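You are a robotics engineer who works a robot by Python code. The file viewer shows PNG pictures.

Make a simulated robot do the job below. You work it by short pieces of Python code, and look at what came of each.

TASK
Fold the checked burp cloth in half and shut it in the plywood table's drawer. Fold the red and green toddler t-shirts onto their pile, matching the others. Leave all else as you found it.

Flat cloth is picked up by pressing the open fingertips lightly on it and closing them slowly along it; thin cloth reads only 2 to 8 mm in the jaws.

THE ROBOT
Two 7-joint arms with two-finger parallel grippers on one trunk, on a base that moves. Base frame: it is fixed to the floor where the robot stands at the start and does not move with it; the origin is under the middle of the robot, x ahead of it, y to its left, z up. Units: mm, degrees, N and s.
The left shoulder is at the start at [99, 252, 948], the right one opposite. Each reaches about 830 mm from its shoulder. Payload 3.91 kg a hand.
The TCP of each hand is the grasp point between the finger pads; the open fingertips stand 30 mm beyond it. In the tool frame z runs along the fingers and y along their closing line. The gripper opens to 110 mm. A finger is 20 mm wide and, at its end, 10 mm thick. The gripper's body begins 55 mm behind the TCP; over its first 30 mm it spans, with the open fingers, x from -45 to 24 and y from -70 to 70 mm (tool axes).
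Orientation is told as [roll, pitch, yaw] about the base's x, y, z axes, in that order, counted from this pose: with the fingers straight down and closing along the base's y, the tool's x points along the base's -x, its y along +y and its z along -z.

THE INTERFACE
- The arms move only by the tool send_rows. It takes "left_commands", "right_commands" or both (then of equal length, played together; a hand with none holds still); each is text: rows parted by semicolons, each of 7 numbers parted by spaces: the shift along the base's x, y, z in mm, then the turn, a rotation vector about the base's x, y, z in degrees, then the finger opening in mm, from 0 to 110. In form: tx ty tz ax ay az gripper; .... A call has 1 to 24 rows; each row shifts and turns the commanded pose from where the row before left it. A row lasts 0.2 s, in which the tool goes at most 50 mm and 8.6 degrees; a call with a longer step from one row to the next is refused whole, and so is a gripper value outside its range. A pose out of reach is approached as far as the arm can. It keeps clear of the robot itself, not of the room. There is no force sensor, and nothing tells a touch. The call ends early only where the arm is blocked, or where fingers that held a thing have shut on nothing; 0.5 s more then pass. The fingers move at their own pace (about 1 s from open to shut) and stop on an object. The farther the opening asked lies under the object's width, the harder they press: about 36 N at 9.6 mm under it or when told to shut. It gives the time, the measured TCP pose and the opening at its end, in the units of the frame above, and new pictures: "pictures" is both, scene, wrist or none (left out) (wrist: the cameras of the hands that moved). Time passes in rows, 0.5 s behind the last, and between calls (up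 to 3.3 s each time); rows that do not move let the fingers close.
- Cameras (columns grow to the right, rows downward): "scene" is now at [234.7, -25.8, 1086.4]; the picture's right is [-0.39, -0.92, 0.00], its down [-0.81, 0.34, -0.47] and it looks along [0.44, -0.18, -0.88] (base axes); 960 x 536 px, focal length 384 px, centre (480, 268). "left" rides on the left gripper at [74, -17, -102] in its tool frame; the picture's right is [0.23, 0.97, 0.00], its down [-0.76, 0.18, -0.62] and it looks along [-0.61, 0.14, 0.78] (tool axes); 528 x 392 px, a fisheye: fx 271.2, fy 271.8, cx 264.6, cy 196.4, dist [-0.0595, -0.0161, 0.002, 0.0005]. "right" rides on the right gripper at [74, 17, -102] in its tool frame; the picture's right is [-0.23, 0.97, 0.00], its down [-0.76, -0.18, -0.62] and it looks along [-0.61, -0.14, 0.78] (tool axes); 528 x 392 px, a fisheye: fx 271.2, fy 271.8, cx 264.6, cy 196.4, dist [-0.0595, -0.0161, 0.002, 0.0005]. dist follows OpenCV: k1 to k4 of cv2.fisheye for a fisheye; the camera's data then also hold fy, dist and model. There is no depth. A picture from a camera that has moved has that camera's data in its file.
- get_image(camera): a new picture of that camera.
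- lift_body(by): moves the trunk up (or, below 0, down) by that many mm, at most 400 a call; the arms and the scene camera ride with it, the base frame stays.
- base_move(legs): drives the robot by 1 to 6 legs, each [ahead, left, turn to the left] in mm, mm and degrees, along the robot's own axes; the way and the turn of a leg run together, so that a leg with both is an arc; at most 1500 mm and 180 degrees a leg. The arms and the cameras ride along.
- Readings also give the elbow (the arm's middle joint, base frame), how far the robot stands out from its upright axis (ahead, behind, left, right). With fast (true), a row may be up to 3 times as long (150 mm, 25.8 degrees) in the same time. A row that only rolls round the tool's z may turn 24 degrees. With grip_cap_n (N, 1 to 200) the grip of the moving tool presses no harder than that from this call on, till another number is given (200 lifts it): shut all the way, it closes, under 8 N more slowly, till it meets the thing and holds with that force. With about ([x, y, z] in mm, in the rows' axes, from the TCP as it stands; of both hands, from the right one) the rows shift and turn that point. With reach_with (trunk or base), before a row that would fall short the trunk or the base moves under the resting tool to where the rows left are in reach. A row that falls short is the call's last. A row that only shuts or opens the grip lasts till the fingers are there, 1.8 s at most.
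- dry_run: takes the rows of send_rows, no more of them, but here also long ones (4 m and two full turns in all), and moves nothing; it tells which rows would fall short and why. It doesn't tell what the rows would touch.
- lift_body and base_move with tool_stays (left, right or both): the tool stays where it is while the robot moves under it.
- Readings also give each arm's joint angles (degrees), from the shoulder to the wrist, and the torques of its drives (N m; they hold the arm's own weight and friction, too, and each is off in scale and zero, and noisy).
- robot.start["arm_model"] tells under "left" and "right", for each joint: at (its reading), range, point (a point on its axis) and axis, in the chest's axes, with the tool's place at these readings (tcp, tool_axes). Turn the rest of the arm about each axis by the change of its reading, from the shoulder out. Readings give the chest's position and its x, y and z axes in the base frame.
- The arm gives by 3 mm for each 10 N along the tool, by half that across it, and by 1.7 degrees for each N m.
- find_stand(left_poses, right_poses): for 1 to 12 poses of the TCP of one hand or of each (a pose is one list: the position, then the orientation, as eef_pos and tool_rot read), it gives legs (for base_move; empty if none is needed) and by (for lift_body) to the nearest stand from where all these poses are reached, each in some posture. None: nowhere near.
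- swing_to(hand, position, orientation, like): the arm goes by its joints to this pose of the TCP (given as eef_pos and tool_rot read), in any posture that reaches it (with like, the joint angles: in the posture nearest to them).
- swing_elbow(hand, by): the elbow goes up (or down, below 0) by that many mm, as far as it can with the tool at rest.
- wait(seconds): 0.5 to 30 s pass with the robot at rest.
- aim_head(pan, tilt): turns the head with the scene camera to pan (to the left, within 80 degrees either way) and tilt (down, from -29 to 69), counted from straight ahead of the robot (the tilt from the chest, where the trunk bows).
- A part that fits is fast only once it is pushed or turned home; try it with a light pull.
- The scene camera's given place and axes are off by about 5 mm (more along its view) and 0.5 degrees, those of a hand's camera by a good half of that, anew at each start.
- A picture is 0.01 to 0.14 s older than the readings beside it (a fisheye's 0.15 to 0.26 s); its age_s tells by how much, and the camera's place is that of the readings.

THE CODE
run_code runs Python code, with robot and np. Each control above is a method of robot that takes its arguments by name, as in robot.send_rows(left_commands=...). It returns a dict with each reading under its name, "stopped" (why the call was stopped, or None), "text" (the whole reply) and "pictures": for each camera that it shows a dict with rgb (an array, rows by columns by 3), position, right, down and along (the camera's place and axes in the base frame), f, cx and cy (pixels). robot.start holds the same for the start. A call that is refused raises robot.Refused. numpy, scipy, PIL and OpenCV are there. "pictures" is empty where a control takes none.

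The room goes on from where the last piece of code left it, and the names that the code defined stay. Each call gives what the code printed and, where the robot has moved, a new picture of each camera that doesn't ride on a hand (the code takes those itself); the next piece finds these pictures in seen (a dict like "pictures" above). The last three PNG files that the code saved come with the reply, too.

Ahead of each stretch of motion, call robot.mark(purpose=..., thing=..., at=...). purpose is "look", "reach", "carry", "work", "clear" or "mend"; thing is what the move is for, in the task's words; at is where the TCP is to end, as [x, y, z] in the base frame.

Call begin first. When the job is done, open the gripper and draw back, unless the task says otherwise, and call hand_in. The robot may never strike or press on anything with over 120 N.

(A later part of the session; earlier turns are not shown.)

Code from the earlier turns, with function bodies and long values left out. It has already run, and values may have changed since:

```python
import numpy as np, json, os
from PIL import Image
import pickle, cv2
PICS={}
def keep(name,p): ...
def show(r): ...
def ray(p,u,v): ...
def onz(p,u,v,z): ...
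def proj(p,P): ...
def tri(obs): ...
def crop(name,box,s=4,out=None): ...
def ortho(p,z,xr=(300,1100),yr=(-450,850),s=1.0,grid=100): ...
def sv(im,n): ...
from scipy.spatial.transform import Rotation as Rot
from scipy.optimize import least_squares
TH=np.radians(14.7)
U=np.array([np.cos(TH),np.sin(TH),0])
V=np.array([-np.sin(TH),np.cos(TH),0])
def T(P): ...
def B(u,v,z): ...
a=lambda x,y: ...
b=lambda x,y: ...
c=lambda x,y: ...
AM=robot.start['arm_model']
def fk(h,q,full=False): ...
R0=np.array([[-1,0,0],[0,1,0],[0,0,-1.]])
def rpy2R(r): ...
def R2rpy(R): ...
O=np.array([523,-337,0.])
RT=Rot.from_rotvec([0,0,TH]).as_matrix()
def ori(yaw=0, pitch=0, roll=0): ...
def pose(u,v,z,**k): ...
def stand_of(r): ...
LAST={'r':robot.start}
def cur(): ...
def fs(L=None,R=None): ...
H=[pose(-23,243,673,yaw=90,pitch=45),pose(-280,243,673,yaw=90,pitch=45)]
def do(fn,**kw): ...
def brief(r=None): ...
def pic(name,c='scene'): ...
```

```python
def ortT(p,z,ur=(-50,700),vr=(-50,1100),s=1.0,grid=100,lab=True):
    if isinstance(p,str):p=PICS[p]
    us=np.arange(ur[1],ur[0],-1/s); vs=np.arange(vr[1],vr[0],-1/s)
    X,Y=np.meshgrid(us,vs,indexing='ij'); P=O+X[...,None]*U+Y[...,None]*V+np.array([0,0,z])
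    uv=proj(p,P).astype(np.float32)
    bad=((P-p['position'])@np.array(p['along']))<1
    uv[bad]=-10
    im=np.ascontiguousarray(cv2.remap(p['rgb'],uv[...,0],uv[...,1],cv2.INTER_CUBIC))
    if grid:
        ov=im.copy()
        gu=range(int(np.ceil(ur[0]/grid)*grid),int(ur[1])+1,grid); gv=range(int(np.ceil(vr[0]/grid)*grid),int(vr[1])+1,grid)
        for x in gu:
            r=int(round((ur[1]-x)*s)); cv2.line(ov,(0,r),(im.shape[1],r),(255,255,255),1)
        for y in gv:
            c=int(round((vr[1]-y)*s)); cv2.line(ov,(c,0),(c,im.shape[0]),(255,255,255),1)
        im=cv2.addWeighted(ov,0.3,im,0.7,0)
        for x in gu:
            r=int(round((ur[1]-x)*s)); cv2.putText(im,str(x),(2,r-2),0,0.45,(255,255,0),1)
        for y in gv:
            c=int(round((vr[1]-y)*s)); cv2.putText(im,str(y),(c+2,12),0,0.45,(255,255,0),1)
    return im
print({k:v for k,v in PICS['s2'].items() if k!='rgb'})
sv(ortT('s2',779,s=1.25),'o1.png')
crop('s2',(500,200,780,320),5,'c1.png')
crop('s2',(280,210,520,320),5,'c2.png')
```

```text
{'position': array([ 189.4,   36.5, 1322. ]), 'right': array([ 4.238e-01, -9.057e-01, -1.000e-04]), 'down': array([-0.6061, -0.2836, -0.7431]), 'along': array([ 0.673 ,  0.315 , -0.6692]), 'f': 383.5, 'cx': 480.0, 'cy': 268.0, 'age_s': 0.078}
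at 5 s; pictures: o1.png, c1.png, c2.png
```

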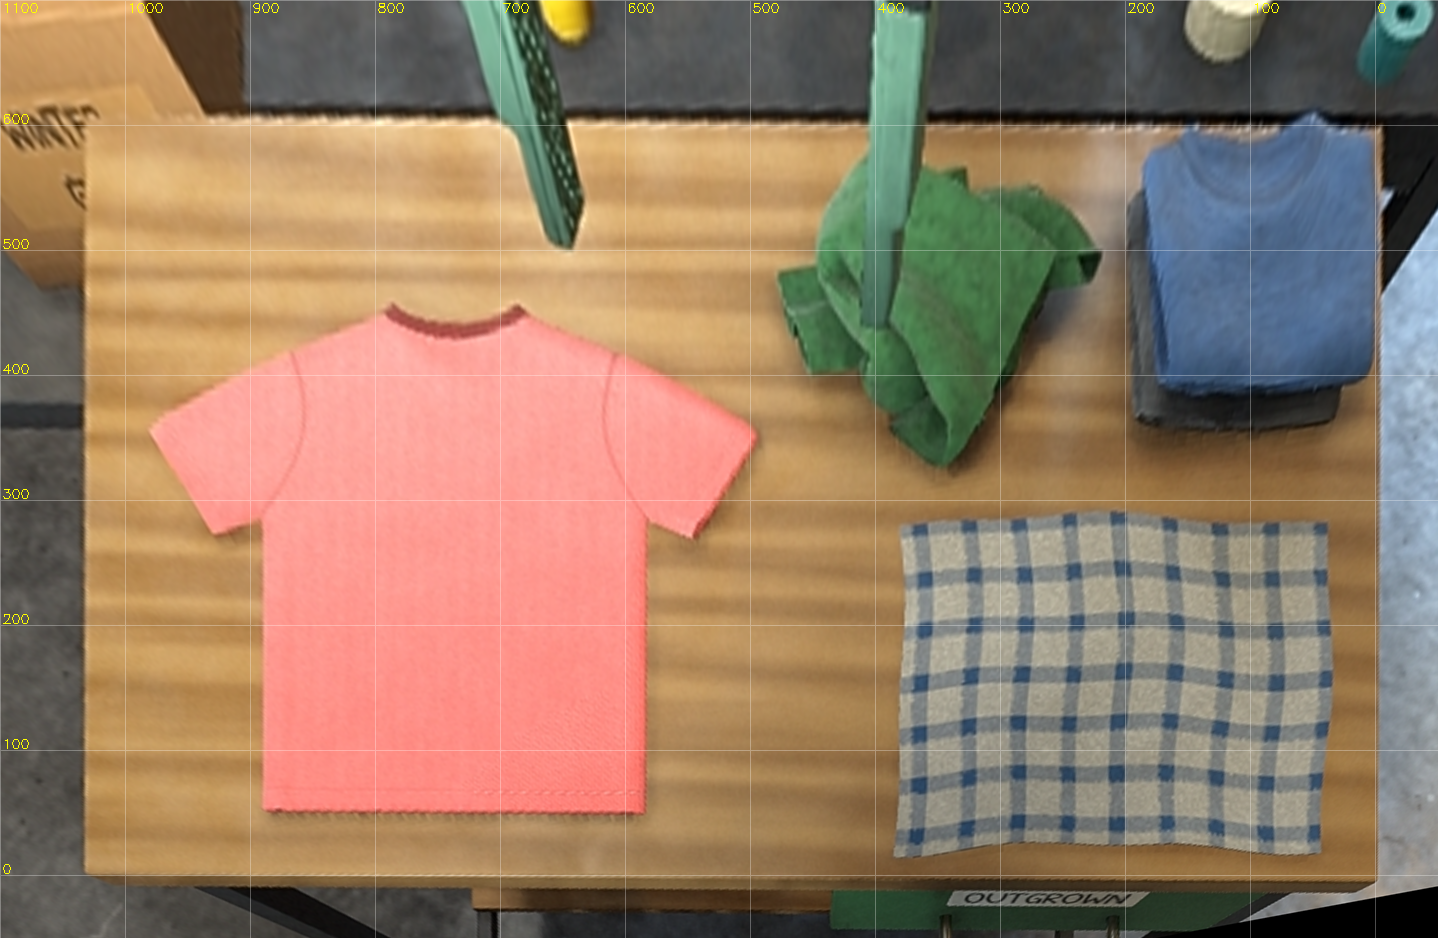

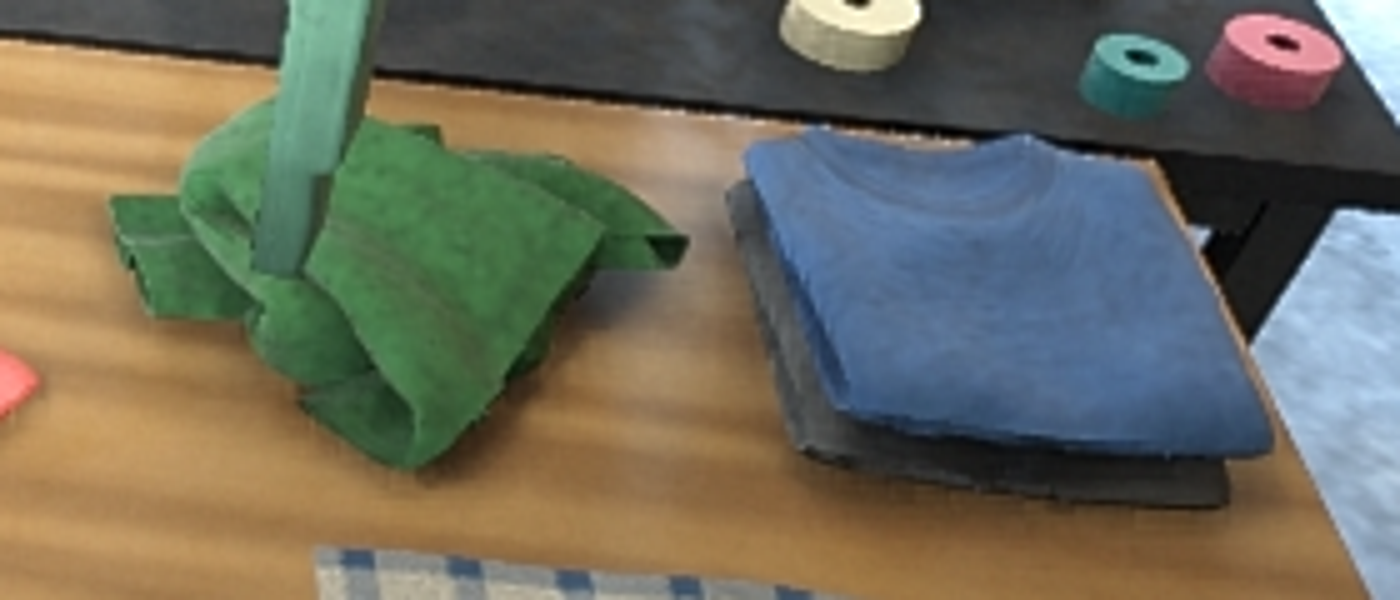

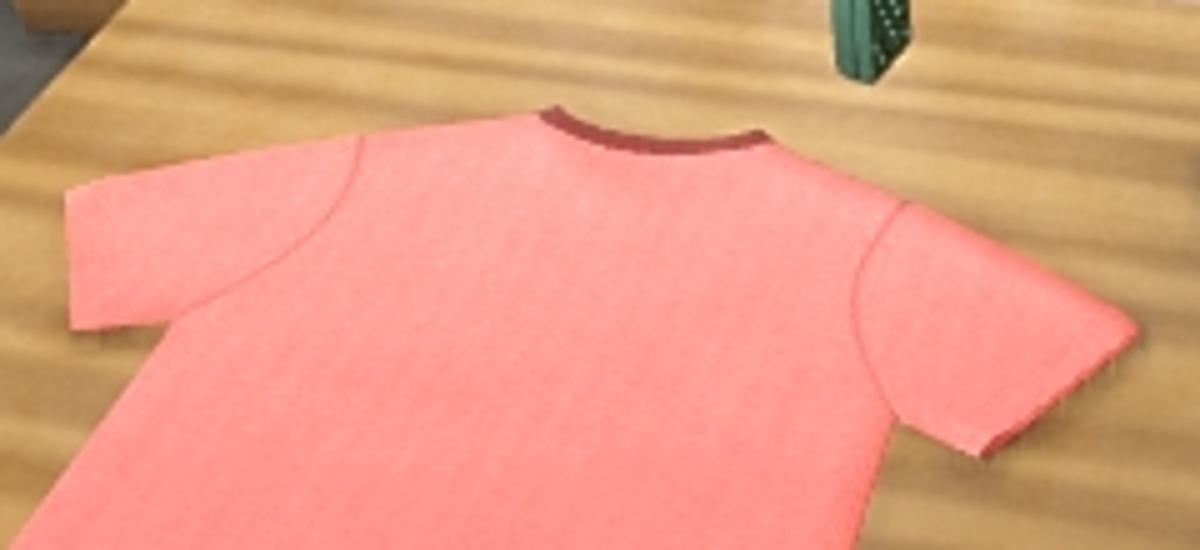

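```python
def chest_from(stand,lift=None):
    # stand=(u,v,heading rel. table); lift relative to the start
    u,v,h=stand
    L=np.array([0,200]); cx=np.interp(lift,L,[85,45]); cz=960.4+lift*0.958; tl=38.6-lift*(12.4/200)
    cx=85-lift*0.2
    Rz=Rot.from_rotvec([0,0,TH+np.radians(h)]).as_matrix()
    return B(u,v,0)+Rz@np.array([cx,0,cz]), Rz@Rot.from_rotvec([0,np.radians(tl),0]).as_matrix()
def chest_now():
    r=cur(); return np.array(r['chest position']),np.array(r['chest axes']).T
_AX={h:np.array([np.array(a)/np.linalg.norm(a) for a in AM[h]['axis']]) for h in AM}
_PT={h:np.array(AM[h]['point']) for h in AM}; _AT={h:np.array(AM[h]['at']) for h in AM}; _RG={h:np.array(AM[h]['range']) for h in AM}
def rodr(a,t):
    K=np.array([[0,-a[2],a[1]],[a[2],0,-a[0]],[-a[1],a[0],0]]); return np.eye(3)+np.sin(t)*K+(1-np.cos(t))*K@K
def fkJ(h,q):
    R=np.eye(3); t=np.zeros(3); pts=np.zeros((7,3)); axs=np.zeros((7,3))
    for i in range(7):
        p=_PT[h][i]; pts[i]=R@p+t; axs[i]=R@_AX[h][i]
        Ri=rodr(_AX[h][i],np.radians(q[i]-_AT[h][i])); t=R@(p-Ri@p)+t; R=R@Ri
    P=R@np.array(AM[h]['tcp'])+t; Rt=R@np.array(AM[h]['tool_axes']).T
    J=np.vstack([np.cross(axs,P-pts).T,axs.T*200])*np.pi/180
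    return P,Rt,pts,J
def ik(h,P,R,ch,q0,it=60,cen=0.3):
    cp,C=ch; Pc=C.T@(P-cp); Rc=C.T@R; q=np.array(q0,float); lo,hi=_RG[h].T; mid=(lo+hi)/2; half=(hi-lo)/2
    for k in range(it):
        p,Rt,pts,J=fkJ(h,q)
        e=np.r_[Pc-p,200*Rot.from_matrix(Rc@Rt.T).as_rotvec()]
        Ji=J.T@np.linalg.inv(J@J.T+0.01*np.eye(6))
        s=(q-mid)/half
        dq=Ji@e+(np.eye(7)-Ji@J)@(-cen*s**5*20)*(k<it-6)
        m=np.abs(dq).max()
        if m>12: dq*=12/m
        q=np.clip(q+dq,lo+2,hi-2)
        if cen==0 and np.linalg.norm(e)<0.2: break
    p,Rt,pts,J=fkJ(h,q)
    e=np.linalg.norm(np.r_[Pc-p,200*Rot.from_matrix(Rc@Rt.T).as_rotvec()])
    return q,e,pts@C.T+cp
def simpath(h,wps,ch,q0,verbose=True,P0=None,R0_=None):
    cp,C=ch; q=np.array(q0,float); p,Rt,_,_=fkJ(h,q); P=C@p+cp; R=C@Rt; worst=0; mm=999; lo,hi=_RG[h].T
    for (t,Rn) in wps:
        Pn=B(*t); rv=Rot.from_matrix(Rn@R.T).as_rotvec(); n=int(max(np.linalg.norm(Pn-P)/60,np.degrees(np.linalg.norm(rv))/15,1))+1; w=0
        for k in range(1,n+1):
            q,e,pts=ik(h,P+(Pn-P)*k/n,Rot.from_rotvec(rv*k/n).as_matrix()@R,ch,q,it=12); w=max(w,e)
        P,R=Pn,Rn; m=np.minimum(q-lo,hi-q).min(); mm=min(mm,m); worst=max(worst,w)
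        if verbose: print(h,t,'err',round(w,1),'q',q.round(),'margin',round(m),'elb',T(pts[3]).round())
    return worst,mm,q
qL=cur()['left_joint angles']; qR=cur()['right_joint angles']
for stand in [(-200,600,-60),(-230,560,-50),(-200,620,-75),(-300,520,-40)]:
  for lift in [200]:
    ch=chest_from(stand,lift); print('==',stand,lift)
    simpath('right',[((-90,243,760),ori(yaw=-90,pitch=45)),((-23,243,673),ori(yaw=-90,pitch=45)),((-300,243,673),ori(yaw=-90,pitch=45)),((-300,243,850),ori(yaw=-45,pitch=20)),((35,217,808),ori(yaw=0)),((35,217,1000),ori(yaw=0)),((-220,120,900),ori(yaw=90)),((-80,120,690),ori(yaw=90))],ch,qR)
    simpath('left',[((275,213,808),ori(yaw=0)),((275,213,1000),ori(yaw=0)),((-220,360,900),ori(yaw=90)),((-80,360,690),ori(yaw=90))],ch,qL)
```

```text
== (-200, 600, -60) 200
right (-90, 243, 760) err 83.5 q [-64. 141.  45. 127.  -7. -36. 170.] margin 2 elb [-419.   88. 1121.]
right (-23, 243, 673) err 227.6 q [-64. 145.  50. 113.  -9. -37. 170.] margin 2 elb [-393.   86. 1123.]
right (-300, 243, 673) err 203.7 q [-64. 109.  32. 125. -57. -23. 170.] margin 2 elb [-595.  159. 1117.]
right (-300, 243, 850) err 105.8 q [-16. 138. -10. 142.   5. -24. 123.] margin 2 elb [-490.  146. 1304.]
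right (35, 217, 808) err 208.6 q [-64. 145.  72. 101.  81. -71.  32.] margin 2 elb [-387.   85. 1133.]
right (35, 217, 1000) err 190.1 q [-53. 145.  86. 104. 100. -86.  29.] margin 2 elb [-388.   89. 1194.]
right (-220, 120, 900) err 111.2 q [-42. 126.  53. 126.  90. -68. -83.] margin 18 elb [-506.  114. 1206.]
right (-80, 120, 690) err 137.1 q [-64. 145.  53.  92.  80. -50. -75.] margin 2 elb [-392.   86. 1124.]
left (275, 213, 808) err 0.0 q [103.  34. -94.  79. -99.  77. -73.] margin 38 elb [ 332.  507. 1073.]
left (275, 213, 1000) err 0.0 q [122.  37. -91.  85. -86.  93. -72.] margin 22 elb [ 343.  514. 1171.]
left (-220, 360, 900) err 0.0 q [ 117.  -19. -100.  110.  -93.   81.  100.] margin 4 elb [  84.  339. 1141.]
left (-80, 360, 690) err 0.0 q [  93.    4. -120.  107. -123.   70.   85.] margin 27 elb [ 200.  409. 1001.]
== (-230, 560, -50) 200
right (-90, 243, 760) err 129.9 q [-64. 139.  45. 135. -11. -53. 170.] margin 2 elb [-364.   17. 1121.]
right (-23, 243, 673) err 247.4 q [-64. 145.  50. 120. -11. -52. 170.] margin 2 elb [-331.   20. 1123.]
right (-300, 243, 673) err 233.8 q [-64. 115.  18. 132. -58. -51. 170.] margin 2 elb [-514.   44. 1114.]
right (-300, 243, 850) err 233.4 q [ -7. 134. -27. 142.  -5. -37. 130.] margin 2 elb [-479.   80. 1315.]
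right (35, 217, 808) err 168.1 q [-64. 145.  71. 105.  80. -71.  42.] margin 2 elb [-325.   21. 1132.]
right (35, 217, 1000) err 148.5 q [-52. 145.  85. 108. 100. -85.  39.] margin 2 elb [-327.   25. 1200.]
right (-220, 120, 900) err 70.9 q [-37. 117.  47. 138.  85. -69. -68.] margin 6 elb [-496.   41. 1203.]
right (-80, 120, 690) err 85.5 q [-64. 145.  48. 100.  74. -48. -59.] margin 2 elb [-331.   20. 1122.]
left (275, 213, 808) err 0.0 q [103.  25. -94.  72. -98.  77. -82.] margin 38 elb [ 287.  513. 1071.]
left (275, 213, 1000) err 0.0 q [122.  28. -91.  78. -85.  92. -80.] margin 23 elb [ 299.  520. 1174.]
left (-220, 360, 900) err 0.0 q [ 117.  -21. -100.  116.  -94.   81.   98.] margin 2 elb [  84.  349. 1142.]
left (-80, 360, 690) err 0.0 q [  93.    3. -121.  110. -124.   70.   79.] margin 26 elb [ 193.  439. 1000.]
== (-200, 620, -75) 200
right (-90, 243, 760) err 127.3 q [-64. 145.  54. 115.  13. -23. 153.] margin 2 elb [-518.  173. 1124.]
right (-23, 243, 673) err 286.7 q [-64. 145.  53. 105.  -2. -25. 169.] margin 2 elb [-519.  173. 1124.]
right (-300, 243, 673) err 233.4 q [-64. 122.  46. 116. -35.  -6. 170.] margin 2 elb [-641.  238. 1122.]
right (-300, 243, 850) err 32.0 q [-26. 145.  12. 139.  26. -13. 110.] margin 2 elb [-545.  218. 1290.]
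right (35, 217, 808) err 338.7 q [-64. 145.  74.  98.  81. -73.  27.] margin 2 elb [-514.  171. 1134.]
right (35, 217, 1000) err 322.9 q [-55. 145.  88.  99.  98. -87.  23.] margin 2 elb [-514.  174. 1185.]
right (-220, 120, 900) err 247.5 q [-55. 145.  70. 107.  93. -73. -94.] margin 2 elb [-515.  173. 1176.]
right (-80, 120, 690) err 281.6 q [-64. 145.  61.  85.  81. -56. -84.] margin 2 elb [-516.  172. 1128.]
left (275, 213, 808) err 0.0 q [ 100.   56.  -93.   92. -100.   75.  -67.] margin 40 elb [ 363.  496. 1084.]
left (275, 213, 1000) err 0.0 q [120.  59. -87.  98. -87.  96. -66.] margin 19 elb [ 371.  504. 1157.]
left (-220, 360, 900) err 0.0 q [115.  -7. -99. 116. -95.  83. 109.] margin 16 elb [  78.  291. 1133.]
left (-80, 360, 690) err 0.0 q [  93.   17. -119.  114. -127.   70.   95.] margin 28 elb [ 204.  358. 1002.]
== (-300, 520, -40) 200
right (-90, 243, 760) err 175.4 q [-64. 145.  50. 137.  -6. -70. 170.] margin 2 elb [-305.  -29. 1123.]
right (-23, 243, 673) err 285.6 q [-64. 145.  54. 122.  -6. -65. 170.] margin 2 elb [-304.  -29. 1124.]
right (-300, 243, 673) err 317.5 q [-64. 133.  18. 142. -51. -89. 170.] margin 2 elb [-385.  -45. 1114.]
right (-300, 243, 850) err 294.3 q [-24. 131.  -9. 142.   1. -61. 138.] margin 2 elb [-436.  -26. 1258.]
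right (35, 217, 808) err 192.1 q [-64. 145.  71. 102.  81. -70.  48.] margin 2 elb [-300.  -28. 1132.]
right (35, 217, 1000) err 155.8 q [-52. 145.  85. 105. 100. -86.  46.] margin 2 elb [-303.  -24. 1197.]
right (-220, 120, 900) err 78.8 q [-38. 120.  48. 142.  82. -68. -50.] margin 2 elb [-458.  -39. 1207.]
right (-80, 120, 690) err 85.7 q [-64. 145.  48. 102.  72. -48. -47.] margin 2 elb [-306.  -29. 1122.]
left (275, 213, 808) err 0.0 q [ 104.   13.  -95.   51.  -95.   77. -101.] margin 36 elb [ 187.  500. 1071.]
left (275, 213, 1000) err 0.0 q [122.  16. -92.  58. -85.  93. -98.] margin 22 elb [ 202.  512. 1174.]
left (-220, 360, 900) err 0.0 q [ 117.  -14. -101.  126.  -96.   80.   91.] margin 9 elb [  83.  386. 1144.]
left (-80, 360, 690) err 0.0 q [  95.   10. -121.  112. -125.   69.   65.] margin 26 elb [ 163.  501. 1008.]
at 5 s; pictures: none, as the robot has not moved
```

```python
rng=np.random.default_rng(0)
def multi(h,t,R,ch,n=25):
    lo,hi=_RG[h].T; out=[]
    for i in range(n):
        q,e,pts=ik(h,B(*t),R,ch,rng.uniform(lo*0.8,hi*0.8),it=80)
        if e<1 and not any(np.abs(q-o[0]).max()<25 for o in out): out.append((q,np.minimum(q-lo,hi-q).min(),T(pts[3])))
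    return sorted(out,key=lambda o:-o[1])
ch=chest_from((-230,580,-55),200)
for yaw in [-90,90]:
  for o in multi('right',(-23,243,673),ori(yaw=yaw,pitch=45),ch): print(yaw,o[0].round(),round(o[1]),o[2].round())
for o in multi('right',(35,217,808),ori(yaw=0),ch): print('pinch',o[0].round(),round(o[1]),o[2].round())
def rows_from(P,R,wps,g0,maxd=48,maxa=8.2,long=False):
    # wps: list of (table pos, R or None, grip or None[, n rows]); returns list of rows
    rows=[]; g=g0
    for w in wps:
        Pn=B(*w[0]) if w[0] is not None else P; Rn=w[1] if w[1] is not None else R; gn=w[2] if len(w)>2 and w[2] is not None else g
        rv=Rot.from_matrix(Rn@R.T).as_rotvec(degrees=True)
        n=1 if long else max(int(np.ceil(max(np.linalg.norm(Pn-P)/maxd,np.linalg.norm(rv)/maxa))),1)
        if len(w)>3: n=max(n,w[3])
        for k in range(1,n+1): rows.append(np.r_[(Pn-P)/n,rv/n,g+(gn-g)*k/n])
        P,R,g=Pn,Rn,gn
    return rows
def fmt(rows): return '; '.join(' '.join(f'{x:.2f}' for x in r) for r in rows)
def hp(h): r=cur(); return np.array(r[h+'_eef_pos'],float),rpy2R(r[h+'_tool_rot'])
P,R=hp('right')
r=robot.dry_run(right_commands=fmt(rows_from(P,R,[((-120,243,850),ori(yaw=-90,pitch=45),60),((-23,243,673),None,None),((-280,243,673),None,None)],110,long=True)))
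print(r['text'])
```

```text
-90 [ 57.  34. -81. 105.  14. -37. 121.] 39 [-444.  167.  893.]
-90 [ 28.  20. -44. 105.  25. -48.  78.] 39 [-460.  300.  825.]
-90 [  19.    7.  -28.  105. -155.   55. -123.] 9 [-433.  381.  811.]
-90 [ 12. -14.  -9. 105.  21. -65.  32.] 9 [-361.  475.  824.]
-90 [ 103.   15. -144.  105.  -19.  -40. -155.] 3 [-279.   88. 1045.]
90 [ 53.  33. -77. 105.  16. -38. -65.] 39 [-450.  180.  883.]
90 [  22.   13.  -34.  105. -154.   52.   65.] 10 [-447.  349.  814.]
pinch [ 91.  11. -84.  92.  65. -91.  24.] 24 [-257.  116. 1003.]
right hand would fall short: row 1, 2, 3 (row 1: joint 4 at its end (1 is at the shoulder); short by 135.0 mm and 33.0 degrees; another posture of the arm reaches the last pose; with reach_with the robot looks for a place from which the rows are in reach)
at 5 s; pictures: scene
```

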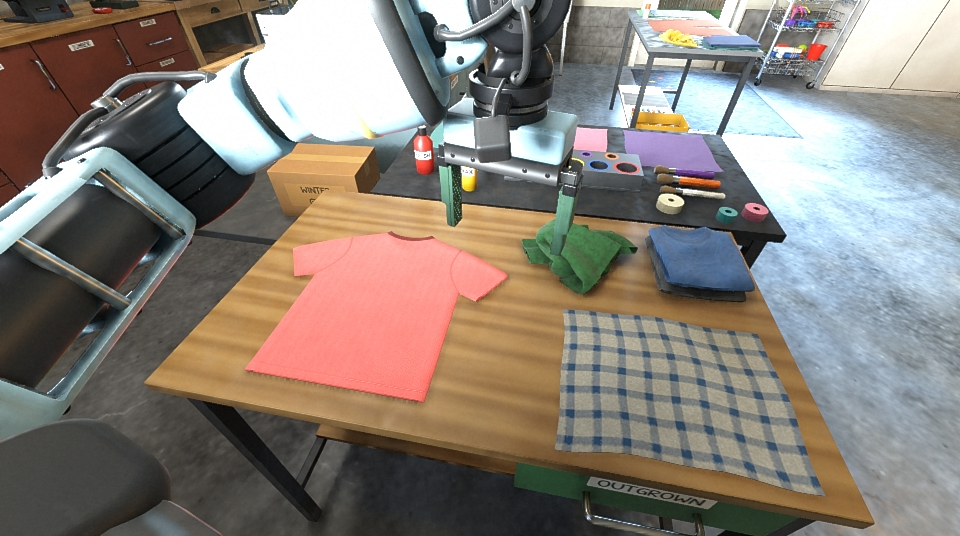

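```python
for stand in [(-230,580,-55),(-260,600,-50),(-280,580,-45),(-220,640,-65)]:
    ch=chest_from(stand,200); print('==',stand)
    q0,e,_=ik('right',B(-90,243,760),ori(yaw=90,pitch=45),ch,[53,33,-77,105,16,-38,-65])
    simpath('right',[((-23,243,673),ori(yaw=90,pitch=45)),((-300,243,673),ori(yaw=90,pitch=45)),((-300,243,850),ori(yaw=45,pitch=20)),((35,217,808),ori(yaw=0)),((35,217,1000),ori(yaw=0)),((-220,120,900),ori(yaw=90)),((-80,120,690),ori(yaw=90))],ch,q0)
    simpath('left',[((275,213,808),ori(yaw=0)),((275,213,1000),ori(yaw=0)),((-220,360,900),ori(yaw=90)),((-80,360,690),ori(yaw=90)),((-80,360,900),ori(yaw=90)),((-220,360,690),ori(yaw=90))],ch,qL)
```

```text
== (-230, 580, -55)
right (-23, 243, 673) err 0.0 q [ 51.  33. -74. 105.  17. -38. -68.] margin 39 elb [-453.  188.  878.]
right (-300, 243, 673) err 0.0 q [  9.  71. -52. 121.  -9. -10. -52.] margin 23 elb [-663.  224. 1013.]
right (-300, 243, 850) err 151.6 q [ 25.  95. -40. 142.  44. -53. -22.] margin 2 elb [-660.  174. 1155.]
right (35, 217, 808) err 83.0 q [  81.    9.  -72.   92.   55. -101.   19.] margin 14 elb [-262.  142.  958.]
right (35, 217, 1000) err 0.0 q [ 114.   12.  -79.   97.   89. -101.   30.] margin 14 elb [-241.   90. 1134.]
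right (-220, 120, 900) err 0.0 q [110.  62. -94. 130.  82. -85. -76.] margin 14 elb [-523.   74. 1123.]
right (-80, 120, 690) err 0.0 q [ 88.  30. -97.  91.  64. -70. -78.] margin 45 elb [-364.   86.  996.]
left (275, 213, 808) err 0.0 q [103.  30. -94.  73. -98.  77. -80.] margin 38 elb [ 296.  512. 1072.]
left (275, 213, 1000) err 0.0 q [122.  33. -91.  79. -86.  93. -78.] margin 22 elb [ 308.  519. 1172.]
left (-220, 360, 900) err 0.0 q [ 117.  -18. -100.  115.  -94.   81.   98.] margin 5 elb [  84.  347. 1142.]
left (-80, 360, 690) err 0.0 q [  94.    6. -120.  109. -124.   70.   81.] margin 27 elb [ 194.  430. 1003.]
left (-80, 360, 900) err 0.0 q [114.   9. -99. 129. -98.  84.  86.] margin 15 elb [ 222.  413. 1124.]
left (-220, 360, 690) err 0.0 q [  84.  -14. -118.   97. -124.   78.   87.] margin 9 elb [ 75. 399. 962.]
== (-260, 600, -50)
right (-23, 243, 673) err 0.0 q [ 52.  34. -72. 103.  18. -38. -65.] margin 41 elb [-450.  183.  883.]
right (-300, 243, 673) err 0.0 q [  5.  70. -47. 121. -13. -12. -45.] margin 23 elb [-665.  215. 1011.]
right (-300, 243, 850) err 136.2 q [ 23.  95. -37. 142.  44. -53. -18.] margin 2 elb [-652.  157. 1154.]
right (35, 217, 808) err 66.9 q [  81.   12.  -69.   88.   55. -100.   17.] margin 15 elb [-264.  151.  962.]
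right (35, 217, 1000) err 0.0 q [ 113.   15.  -78.   94.   87. -102.   28.] margin 13 elb [-245.  101. 1129.]
right (-220, 120, 900) err 0.0 q [109.  64. -92. 128.  82. -85. -76.] margin 16 elb [-524.   75. 1121.]
right (-80, 120, 690) err 0.0 q [ 88.  32. -95.  88.  65. -70. -79.] margin 45 elb [-363.   92.  999.]
left (275, 213, 808) err 0.0 q [104.  16. -94.  52. -95.  77. -93.] margin 38 elb [ 228.  509. 1071.]
left (275, 213, 1000) err 0.0 q [122.  19. -92.  59. -85.  93. -90.] margin 22 elb [ 244.  520. 1173.]
left (-220, 360, 900) err 0.0 q [ 118.  -16. -100.  112.  -93.   80.   89.] margin 7 elb [  81.  398. 1145.]
left (-80, 360, 690) err 0.0 q [  95.    5. -118.  103. -120.   68.   69.] margin 28 elb [ 173.  483. 1007.]
left (-80, 360, 900) err 0.0 q [114.   9. -98. 122. -96.  84.  74.] margin 22 elb [ 205.  473. 1127.]
left (-220, 360, 690) err 0.0 q [  85.  -14. -116.   94. -122.   76.   78.] margin 9 elb [ 64. 444. 968.]
== (-280, 580, -45)
right (-23, 243, 673) err 0.0 q [ 48.  34. -69. 105.  11. -40. -60.] margin 39 elb [-446.  159.  876.]
right (-300, 243, 673) err 0.0 q [ -3.  68. -42. 124. -28. -17. -32.] margin 20 elb [-663.  182. 1006.]
right (-300, 243, 850) err 195.1 q [ 15. 104. -37. 142.  31. -50.  -0.] margin 2 elb [-620.  101. 1200.]
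right (35, 217, 808) err 97.5 q [  79.   13.  -66.   91.   53. -102.   21.] margin 13 elb [-258.  131.  953.]
right (35, 217, 1000) err 0.0 q [ 112.   17.  -77.   96.   87. -102.   33.] margin 13 elb [-232.   77. 1125.]
right (-220, 120, 900) err 0.0 q [108.  68. -92. 133.  81. -85. -69.] margin 11 elb [-517.   40. 1121.]
right (-80, 120, 690) err 0.0 q [ 87.  36. -95.  92.  64. -70. -73.] margin 45 elb [-358.   61.  999.]
left (275, 213, 808) err 0.0 q [ 104.    9.  -94.   43.  -94.   77. -101.] margin 32 elb [ 189.  501. 1069.]
left (275, 213, 1000) err 0.0 q [121.  13. -92.  51. -86.  93. -97.] margin 22 elb [ 209.  514. 1173.]
left (-220, 360, 900) err 0.0 q [ 118.  -16. -100.  115.  -93.   80.   86.] margin 7 elb [  80.  409. 1146.]
left (-80, 360, 690) err 0.0 q [  95.    5. -118.  104. -120.   68.   65.] margin 28 elb [ 163.  502. 1008.]
left (-80, 360, 900) err 0.0 q [114.   9. -99. 123. -96.  84.  69.] margin 21 elb [ 195.  495. 1127.]
left (-220, 360, 690) err 0.0 q [  85.  -13. -117.   97. -123.   77.   76.] margin 10 elb [ 60. 456. 966.]
== (-220, 640, -65)
right (-23, 243, 673) err 0.0 q [ 64.  27. -82.  92.  39. -32. -85.] margin 50 elb [-452.  249.  901.]
right (-300, 243, 673) err 0.0 q [  66.   68.  -99.  112.   52.   -5. -101.] margin 32 elb [-653.  267. 1024.]
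right (-300, 243, 850) err 0.0 q [ 66.  75. -64. 142.  65. -66. -45.] margin 2 elb [-671.  268. 1063.]
right (35, 217, 808) err 0.0 q [ 91.   1. -81.  75.  63. -91.   6.] margin 24 elb [-274.  211. 1005.]
right (35, 217, 1000) err 0.0 q [116.   3. -82.  81.  88. -98.  13.] margin 17 elb [-268.  180. 1147.]
right (-220, 120, 900) err 0.0 q [112.  48. -94. 111.  85. -84. -92.] margin 31 elb [-524.  159. 1123.]
right (-80, 120, 690) err 0.0 q [ 90.  17. -96.  70.  70. -69. -97.] margin 40 elb [-359.  183.  997.]
left (275, 213, 808) err 0.0 q [103.  36. -94.  72. -97.  76. -78.] margin 39 elb [ 309.  510. 1076.]
left (275, 213, 1000) err 0.0 q [122.  39. -91.  78. -86.  93. -76.] margin 22 elb [ 320.  518. 1170.]
left (-220, 360, 900) err 0.0 q [ 117.  -11. -100.  109.  -93.   81.   96.] margin 12 elb [  84.  359. 1141.]
left (-80, 360, 690) err 0.0 q [  95.   10. -117.  105. -121.   68.   81.] margin 30 elb [ 193.  428. 1008.]
left (-80, 360, 900) err 0.0 q [114.  14. -98. 124. -97.  84.  86.] margin 20 elb [ 222.  413. 1126.]
left (-220, 360, 690) err 0.0 q [  87.  -11. -114.   91. -120.   75.   87.] margin 12 elb [ 70. 403. 975.]
at 5 s; pictures: none, as the robot has not moved
```

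```python
def leg_to(u,v,h):
    x,y,hd=cur()['robot x, y, heading']; d=B(u,v,0)[:2]-np.array([x,y]); a=np.radians(hd)
    d=np.array([[np.cos(a),np.sin(a)],[-np.sin(a),np.cos(a)]])@d
    th=np.radians(h+np.degrees(TH)-hd)
    if abs(th)>1e-4:
        M=np.array([[np.sin(th),-(1-np.cos(th))],[1-np.cos(th),np.sin(th)]])/th; d=np.linalg.solve(M,d)
    return [round(float(d[0]),1),round(float(d[1]),1),round(float(np.degrees(th)),1)]
def mark(purpose,thing,t): robot.mark(purpose=purpose,thing=thing,at=[round(float(x),1) for x in B(*t)])
mark('reach',"the drawer's handle",(-23,243,673))
leg=leg_to(-225,635,-65); print(leg)
r=do('base_move',legs=[leg]); brief()
r=do('aim_head',pan=8,tilt=60); PICS['s3']=r['pictures']['scene']
pic('l3','left'); sv(PICS['l3']['rgb'],'l3.png')
```

```text
[38.7, 271.1, -50.4]
t 7.8 stopped None
left T [ 139.4  231.4 1092.9] z [ 0. -0. -1.] y [0.91 0.42 0.  ] g 110.0 q [119.8, 32.1, -71.0, 93.3, -85.7, 110.7, -117.2] elb [ 291.  476. 1172.] tau [17.46, 0.74, 8.64, -0.72, 0.21, 0.05, -0.09]
right T [-321.    58.7 1117.6] z [ 0.01 -0.01 -1.  ] y [0.91 0.42 0.  ] g 110.0 q [-4.4, 135.9, 34.8, 100.6, 127.0, -78.7, 32.7] elb [-566.  245. 1347.] tau [13.14, 7.31, 6.84, -4.19, 0.03, -0.1, 0.02]
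base [-223.  631.] head -65.4 chest [-207.  593. 1152.] tilt 26.1 trunk [-407.0, 108.0] out [560.0, 290.0, 480.0, 550.0] head [25.1, 42.0]
at 9 s; pictures: scene, l3.png
```

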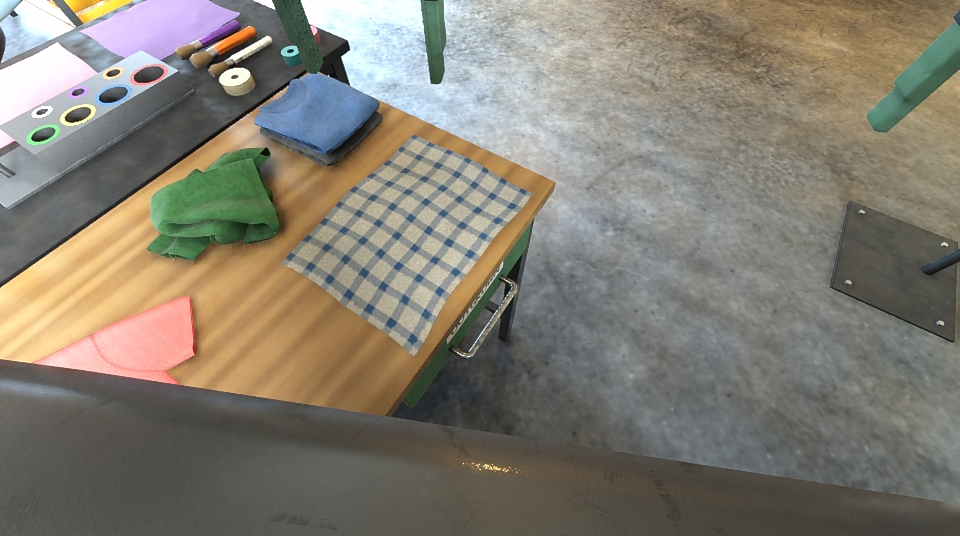

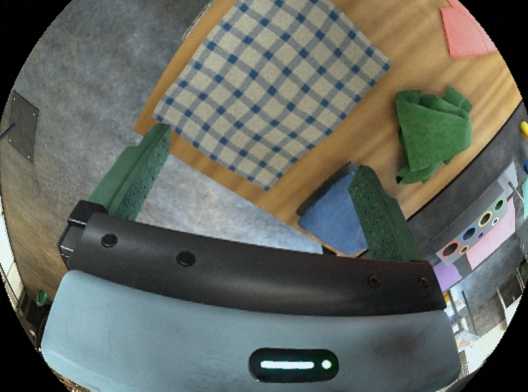

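```python
print('plate',[T(onz(PICS['s3'],*x,5)).round() for x in [(848,202),(831,287),(955,340),(925,269)]])
pic('r3','right')
def checks(name,z=780):
    s=2; im=ortT(name,z,(-10,320),(10,420),s,grid=0).astype(float)
    f=(im[...,2]-im[...,0])/(im.sum(-1)+30)
    f=cv2.GaussianBlur(f,(0,0),7)
    from scipy.ndimage import maximum_filter
    mx=(f==maximum_filter(f,45))&(f>0.6*np.percentile(f,99.5))
    pts=[]
    for r,c in zip(*np.nonzero(mx)):
        if 1<=r<f.shape[0]-1 and 1<=c<f.shape[1]-1:
            dr=(f[r-1,c]-f[r+1,c])/(2*(f[r-1,c]-2*f[r,c]+f[r+1,c])); dc=(f[r,c-1]-f[r,c+1])/(2*(f[r,c-1]-2*f[r,c]+f[r,c+1]))
            pts.append((320-(r+dr)/s,420-(c+dc)/s))
    return np.array(pts)
CH={n:checks(n) for n in ['s0','s1','s2','s3','left0','l3','right0']}
ref=CH['s2']; print({n:len(v) for n,v in CH.items()})
OBS=[]
for n,pts in CH.items():
    d=[]
    for p in pts:
        j=np.argmin(np.linalg.norm(ref-p,axis=1))
        if np.linalg.norm(ref[j]-p)<17: d.append((j,p))
    off=np.median([p-ref[j] for j,p in d],axis=0)
    d=[(j,p) for j,p in d if np.linalg.norm(p-ref[j]-off)<8]
    print(n,len(d),off.round(1))
    for j,p in d: OBS.append((n,j,proj(PICS[n],B(p[0],p[1],780))))
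sv(np.hstack([ortT('s3',779,(-100,650),(-50,600)),ortT('l3',779,(-100,650),(-50,600))]),'o1.png')
sv(PICS['r3']['rgb'],'r3.png')
```

```text
plate [array([ -899., -1287.,     5.]), array([-901., -799.,    5.]), array([-1300.,  -807.,     5.]), array([-1196., -1082.,     5.])]
{'s0': 49, 's1': 51, 's2': 54, 's3': 55, 'left0': 33, 'l3': 56, 'right0': 29}
s0 49 [8.5 1.4]
s1 51 [-0.  -1.6]
s2 54 [0. 0.]
s3 54 [7.6 2.8]
left0 31 [11.3  7.3]
l3 51 [13.4  0.2]
right0 28 [7.9 7. ]
at 9 s; pictures: o1.png, r3.png
```

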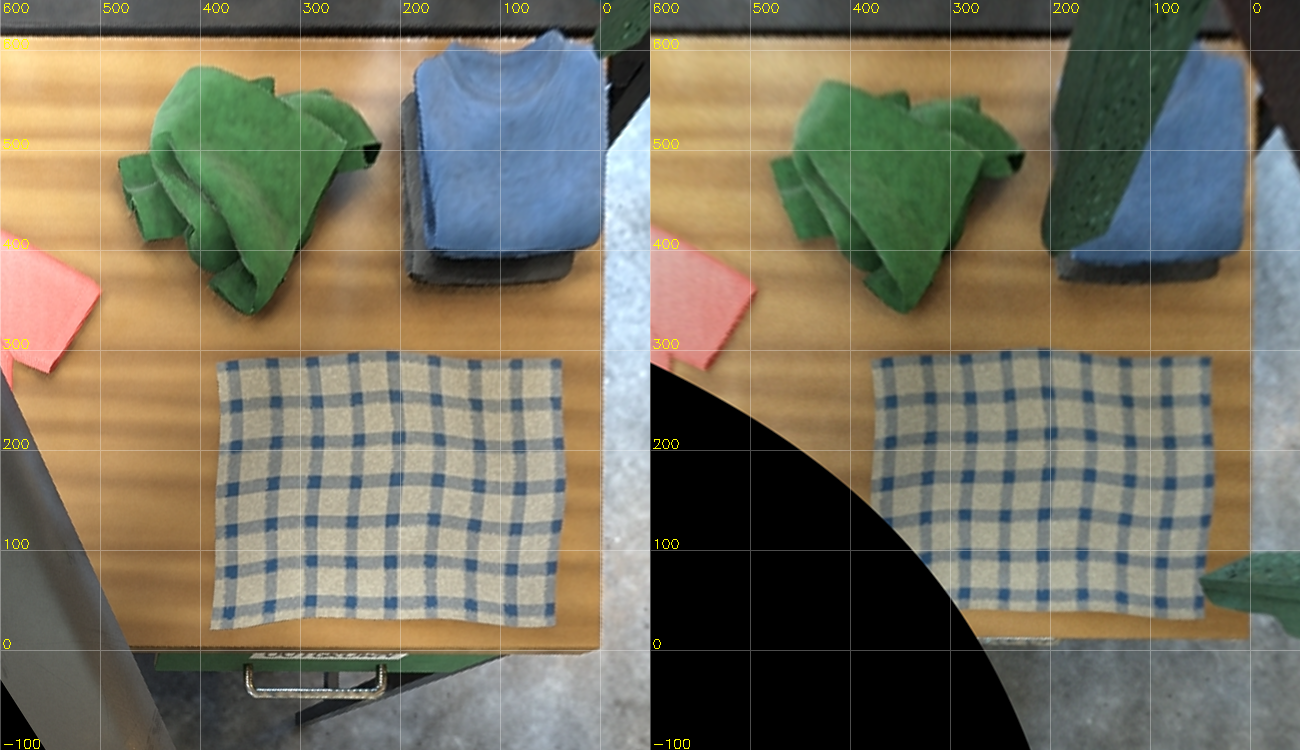

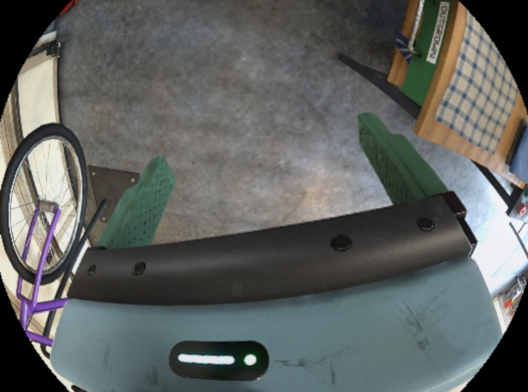

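```python
CAMOF=lambda n:'scene' if n[0]=='s' else 'left' if n[0]=='l' else 'right'
def corr(p,c):
    Rm=np.array([p['right'],p['down'],p['along']],float).T
    q=dict(p); q['position']=np.array(p['position'])+Rm@c[:3]
    R2=Rm@Rot.from_rotvec(c[3:6],degrees=True).as_matrix(); q['right'],q['down'],q['along']=R2.T
    return q
names=sorted(set(o[0] for o in OBS)); ids=sorted(set(o[1] for o in OBS))
grp={n:([ids.index(o[1]) for o in OBS if o[0]==n],np.array([o[2] for o in OBS if o[0]==n])) for n in names}
cams=['scene','left','right']
def res(x):
    c={k:x[6*i:6*i+6] for i,k in enumerate(cams)}; z=x[18]; per=x[19:19+6*len(names)].reshape(-1,6); pts=x[19+6*len(names):].reshape(-1,2)
    P=O+pts[:,:1]*U+pts[:,1:]*V+np.array([0,0,z]); out=[]
    for i,n in enumerate(names):
        p=corr(corr(PICS[n],c[CAMOF(n)]),per[i]); out.append(((proj(p,P[grp[n][0]])-grp[n][1])/0.7).ravel())
        out.append(per[i]/(np.array([.7]*3+[.05]*3) if n[0]=='s' else np.array([2]*3+[.2]*3)))
    out.append(c['scene']/np.array([4,4,6,.5,.5,.5]))
    for k in ['left','right']: out.append(c[k]/np.array([2.5,2.5,3.5,.3,.3,.3]))
    return np.concatenate(out)
x0=np.r_[np.zeros(18),780,np.zeros(6*len(names)),ref[ids].ravel()]
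s=least_squares(res,x0,loss='soft_l1'); x=s.x
cov=np.linalg.inv(s.jac.T@s.jac)
print('rms',np.sqrt(np.mean(s.fun**2)),'z',x[18],'+-',np.sqrt(cov[18,18]))
CAL={k:x[6*i:6*i+6] for i,k in enumerate(cams)}; print({k:v.round(2) for k,v in CAL.items()})
print(dict(zip(names,x[19:19+6*len(names)].reshape(-1,6).round(1).tolist())))
print('shift',(x[19+6*len(names):].reshape(-1,2)-ref[ids]).mean(0))
```

```text
rms 0.4070723618412147 z 781.1209977393031 +- 3.5212347216235127
{'scene': array([ 0.44, -4.2 ,  7.07, -0.09,  0.15, -0.13]), 'left': array([-3.46, -1.15, -5.72,  0.08, -0.14, -0.14]), 'right': array([ 0.49,  0.  ,  5.58,  0.  , -0.12, -0.05])}
{'l3': [-1.1, 0.3, -0.4, -0.0, -0.0, -0.1], 'left0': [-0.3, -1.1, -0.6, 0.0, -0.1, 0.1], 'right0': [0.3, 0.0, 1.1, 0.0, -0.0, -0.0], 's0': [0.0, -0.0, 0.0, -0.0, -0.0, 0.0], 's1': [-0.1, -0.1, 0.2, 0.0, -0.0, -0.0], 's2': [0.1, 0.0, -0.0, -0.0, 0.0, -0.0], 's3': [0.0, 0.1, -0.2, -0.0, 0.0, 0.0]}
shift [ 5.8864208  -0.41181633]
at 9 s; pictures: none, as the robot has not moved
```

```python
RAW=dict(PICS)
for n in list(PICS): PICS[n]=corr(RAW[n],CAL[CAMOF(n)])
def pic(name,c=None):
    c=c or CAMOF(name)
    p=robot.get_image(camera=c)['pictures'][c]; RAW[name]=p; PICS[name]=corr(p,CAL[c]); return PICS[name]
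ZT=781
crop('s3',(400,230,560,410),6,'c1.png')
def overlay(name,pts,out,box=None,s=1):
    im=Image.fromarray(PICS[name]['rgb']); box=box or (0,0,im.width,im.height); im=np.array(im.crop(box).resize(((box[2]-box[0])*s,(box[3]-box[1])*s),Image.BICUBIC))
    for P in pts:
        q=(proj(PICS[name],P)-np.array(box[:2])+.5)*s; cv2.drawMarker(im,(int(q[0]),int(q[1])),(255,0,255),0,12,1)
    sv(im,out)
for n,o in dict(postL=[a(500,675),b(388,250),c(1030,203)],postR=[a(920,407),b(880,348),c(628,312)],barL=[a(570,748),b(412,368),c(990,110)],barR=[a(972,478),c(600,200)]).items():
    X,e=tri(o); print(n,T(X).round(),e)
sv(np.hstack([ortT('s3',673,(-100,60),(100,400),2,50),ortT('s0',673,(-100,60),(100,400),2,50)]),'o1.png')
sv(ortT('s3',ZT+1,(-30,330),(-20,430),3,50),'o2.png')
```

```text
postL [ 12. 322. 670.] [0.1, 0.1, 0.1]
postR [ 11. 162. 670.] [0.1, 0.2, 0.1]
barL [-22. 317. 670.] [1.8, 2.2, 0.7]
barR [-22. 167. 672.] [0.7, 0.7]
at 9 s; pictures: c1.png, o1.png, o2.png
```

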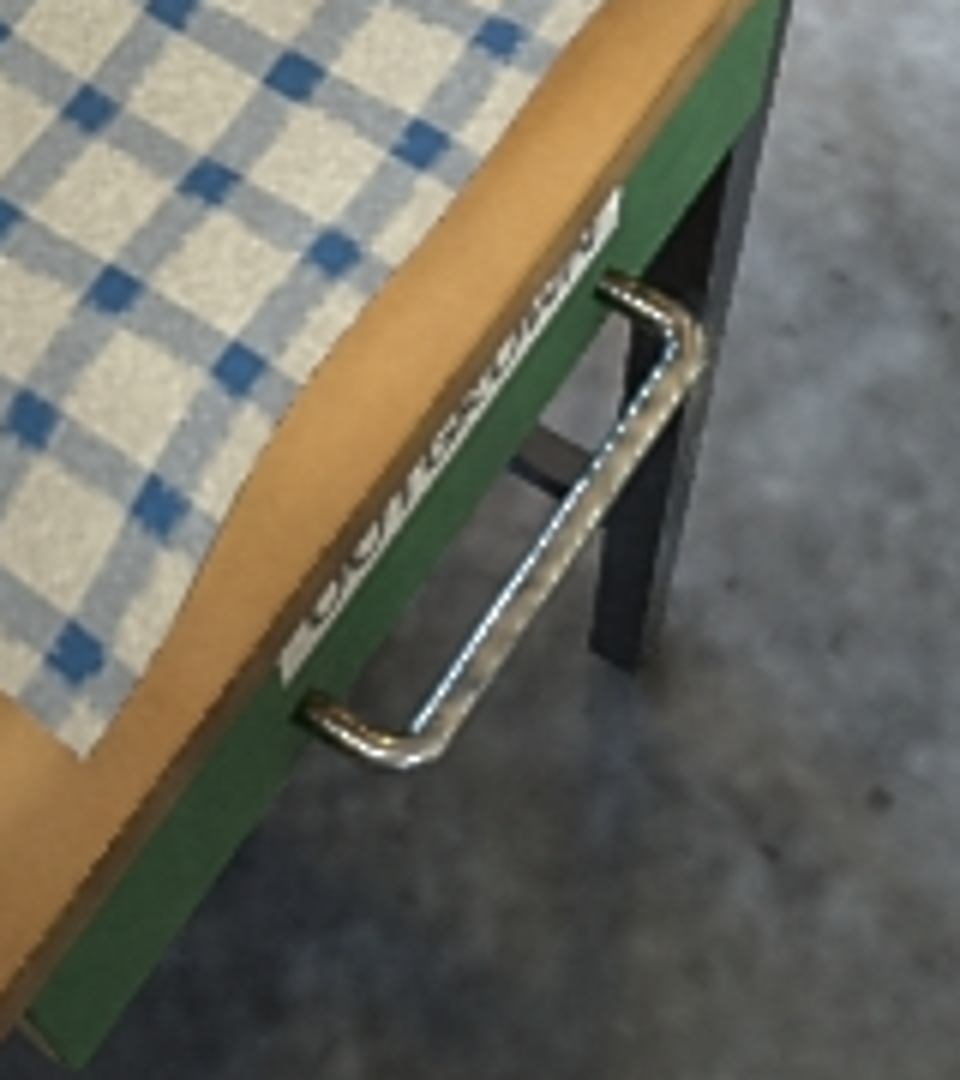

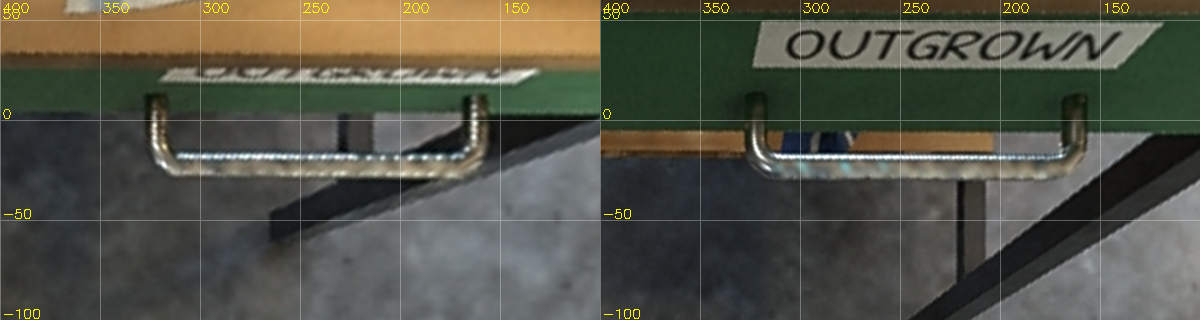

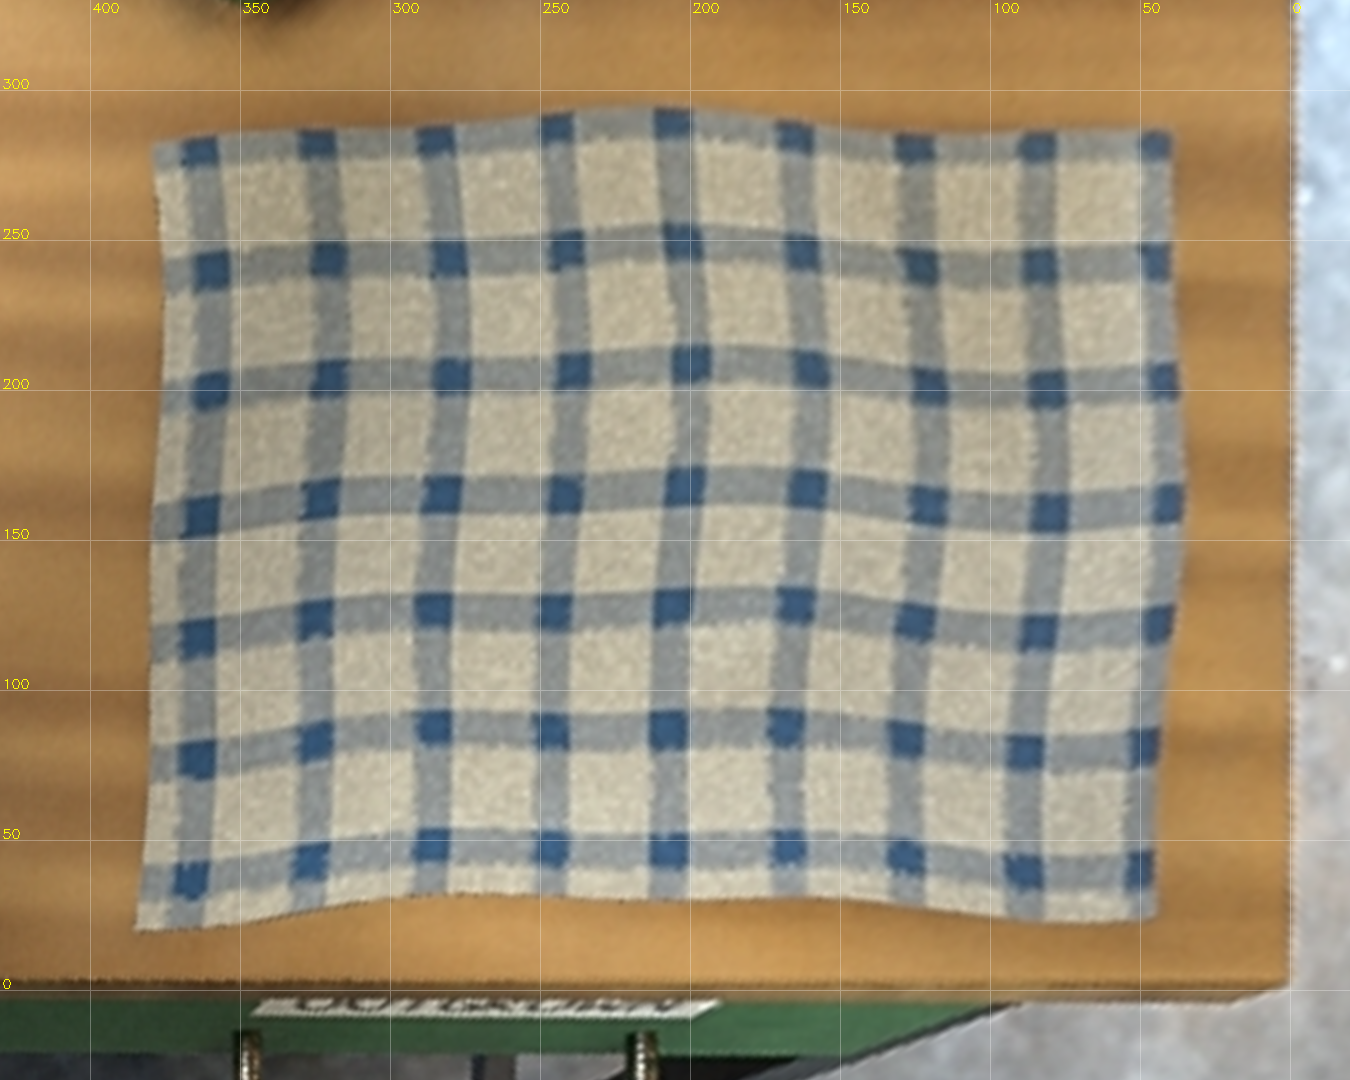

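```python
ch=chest_now(); qR=np.array(cur()['right_joint angles'])
for yaw,seed in [(90,[64,27,-82,92,39,-32,-85]),(-90,[64,27,-82,92,39,-32,95])]:
    q1,e,_=ik('right',B(-140,242,787),ori(yaw=yaw,pitch=45),ch,seed); print(yaw,q1.round(),e)
    for s_ in np.linspace(0,1,9):
        P,Rt,pts,_=fkJ('right',qR+(q1-qR)*s_); print('  ',T(ch[1]@P+ch[0]).round(),(RT.T@ch[1]@Rt[:,2]).round(1),'elb',T(ch[1]@pts[3]+ch[0]).round())
```

```text
90 [ 64.  50. -75. 124.  43. -41. -82.] 1.3256925925565255e-13
   [-321.   59. 1117.] [ 0. -0. -1.] elb [-566.  245. 1347.]
   [-416.   27. 1084.] [ 0.  -0.1 -1. ] elb [-628.  269. 1319.]
   [-485.   21. 1028.] [ 0.  -0.2 -1. ] elb [-677.  290. 1274.]
   [-514.   31.  955.] [ 0.1 -0.2 -1. ] elb [-708.  304. 1216.]
   [-495.   50.  880.] [ 0.2 -0.2 -1. ] elb [-719.  308. 1152.]
   [-434.   77.  818.] [ 0.3 -0.2 -0.9] elb [-710.  301. 1089.]
   [-341.  114.  779.] [ 0.4 -0.2 -0.9] elb [-682.  285. 1033.]
   [-236.  168.  771.] [ 0.6 -0.1 -0.8] elb [-638.  262.  989.]
   [-140.  242.  787.] [ 0.7  0.  -0.7] elb [-580.  236.  962.]
-90 [ 59.  49. -69. 124.  44. -44.  94.] 2.8711957956605677e-13
   [-321.   59. 1117.] [ 0. -0. -1.] elb [-566.  245. 1347.]
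   [-414.   28. 1083.] [ 0.  -0.1 -1. ] elb [-627.  267. 1318.]
   [-481.   23. 1026.] [ 0.  -0.1 -1. ] elb [-676.  287. 1272.]
   [-510.   33.  954.] [ 0.1 -0.2 -1. ] elb [-707.  301. 1214.]
   [-493.   53.  880.] [ 0.2 -0.2 -1. ] elb [-719.  307. 1149.]
   [-434.   81.  817.] [ 0.3 -0.2 -0.9] elb [-711.  303. 1085.]
   [-344.  118.  778.] [ 0.4 -0.1 -0.9] elb [-683.  290. 1026.]
   [-240.  170.  769.] [ 0.6 -0.1 -0.8] elb [-639.  271.  979.]
   [-140.  242.  787.] [ 0.7  0.  -0.7] elb [-582.  248.  948.]
at 9 s; pictures: none, as the robot has not moved
```

```python
mark('reach',"the drawer's handle",(-33,242,681))
Rh=ori(yaw=-90,pitch=45)
r=do('swing_to',hand='right',position=[float(x) for x in B(-140,242,787)],orientation=[float(x) for x in R2rpy(Rh)],like=[float(x) for x in q1]); brief()
CMD={}
def sync(h):
    P,R=hp(h); CMD[h]=[P,R,cur()[h+'_gripper_width']]
sync('left'); sync('right')
P,R,g=CMD['right']
print(robot.dry_run(right_commands=fmt(rows_from(P,R,[((-33.6,242,681),Rh,30),((-300,242,681),None,None)],110,long=True)))['text'])
pic('r4'); sv(PICS['r4']['rgb'],'r4.png')
```

```text
t 13.2 stopped None
left T [ 139.6  231.2 1092.9] z [ 0. -0. -1.] y [0.91 0.42 0.  ] g 110.0 q [119.8, 32.1, -70.9, 93.3, -85.6, 110.7, -117.2] elb [ 291.  476. 1172.] tau [17.73, 0.52, 8.45, -1.09, 0.2, 0.07, -0.06]
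right T [-139.7  242.1  787.5] z [ 0.71  0.   -0.71] y [0.71 0.   0.71] g 110.0 q [56.6, 48.3, -66.0, 124.0, 44.9, -45.1, 92.2] elb [-582.  254.  941.] tau [9.19, 3.8, 6.49, 5.36, 0.08, 0.67, -0.01]
base [-223.  631.] head -65.4 chest [-207.  593. 1152.] tilt 26.2 trunk [-407.0, 108.0] out [560.0, 290.0, 480.0, 560.0] head [8.1, 60.1]
every row is in reach
at 13 s; pictures: scene, r4.png
```

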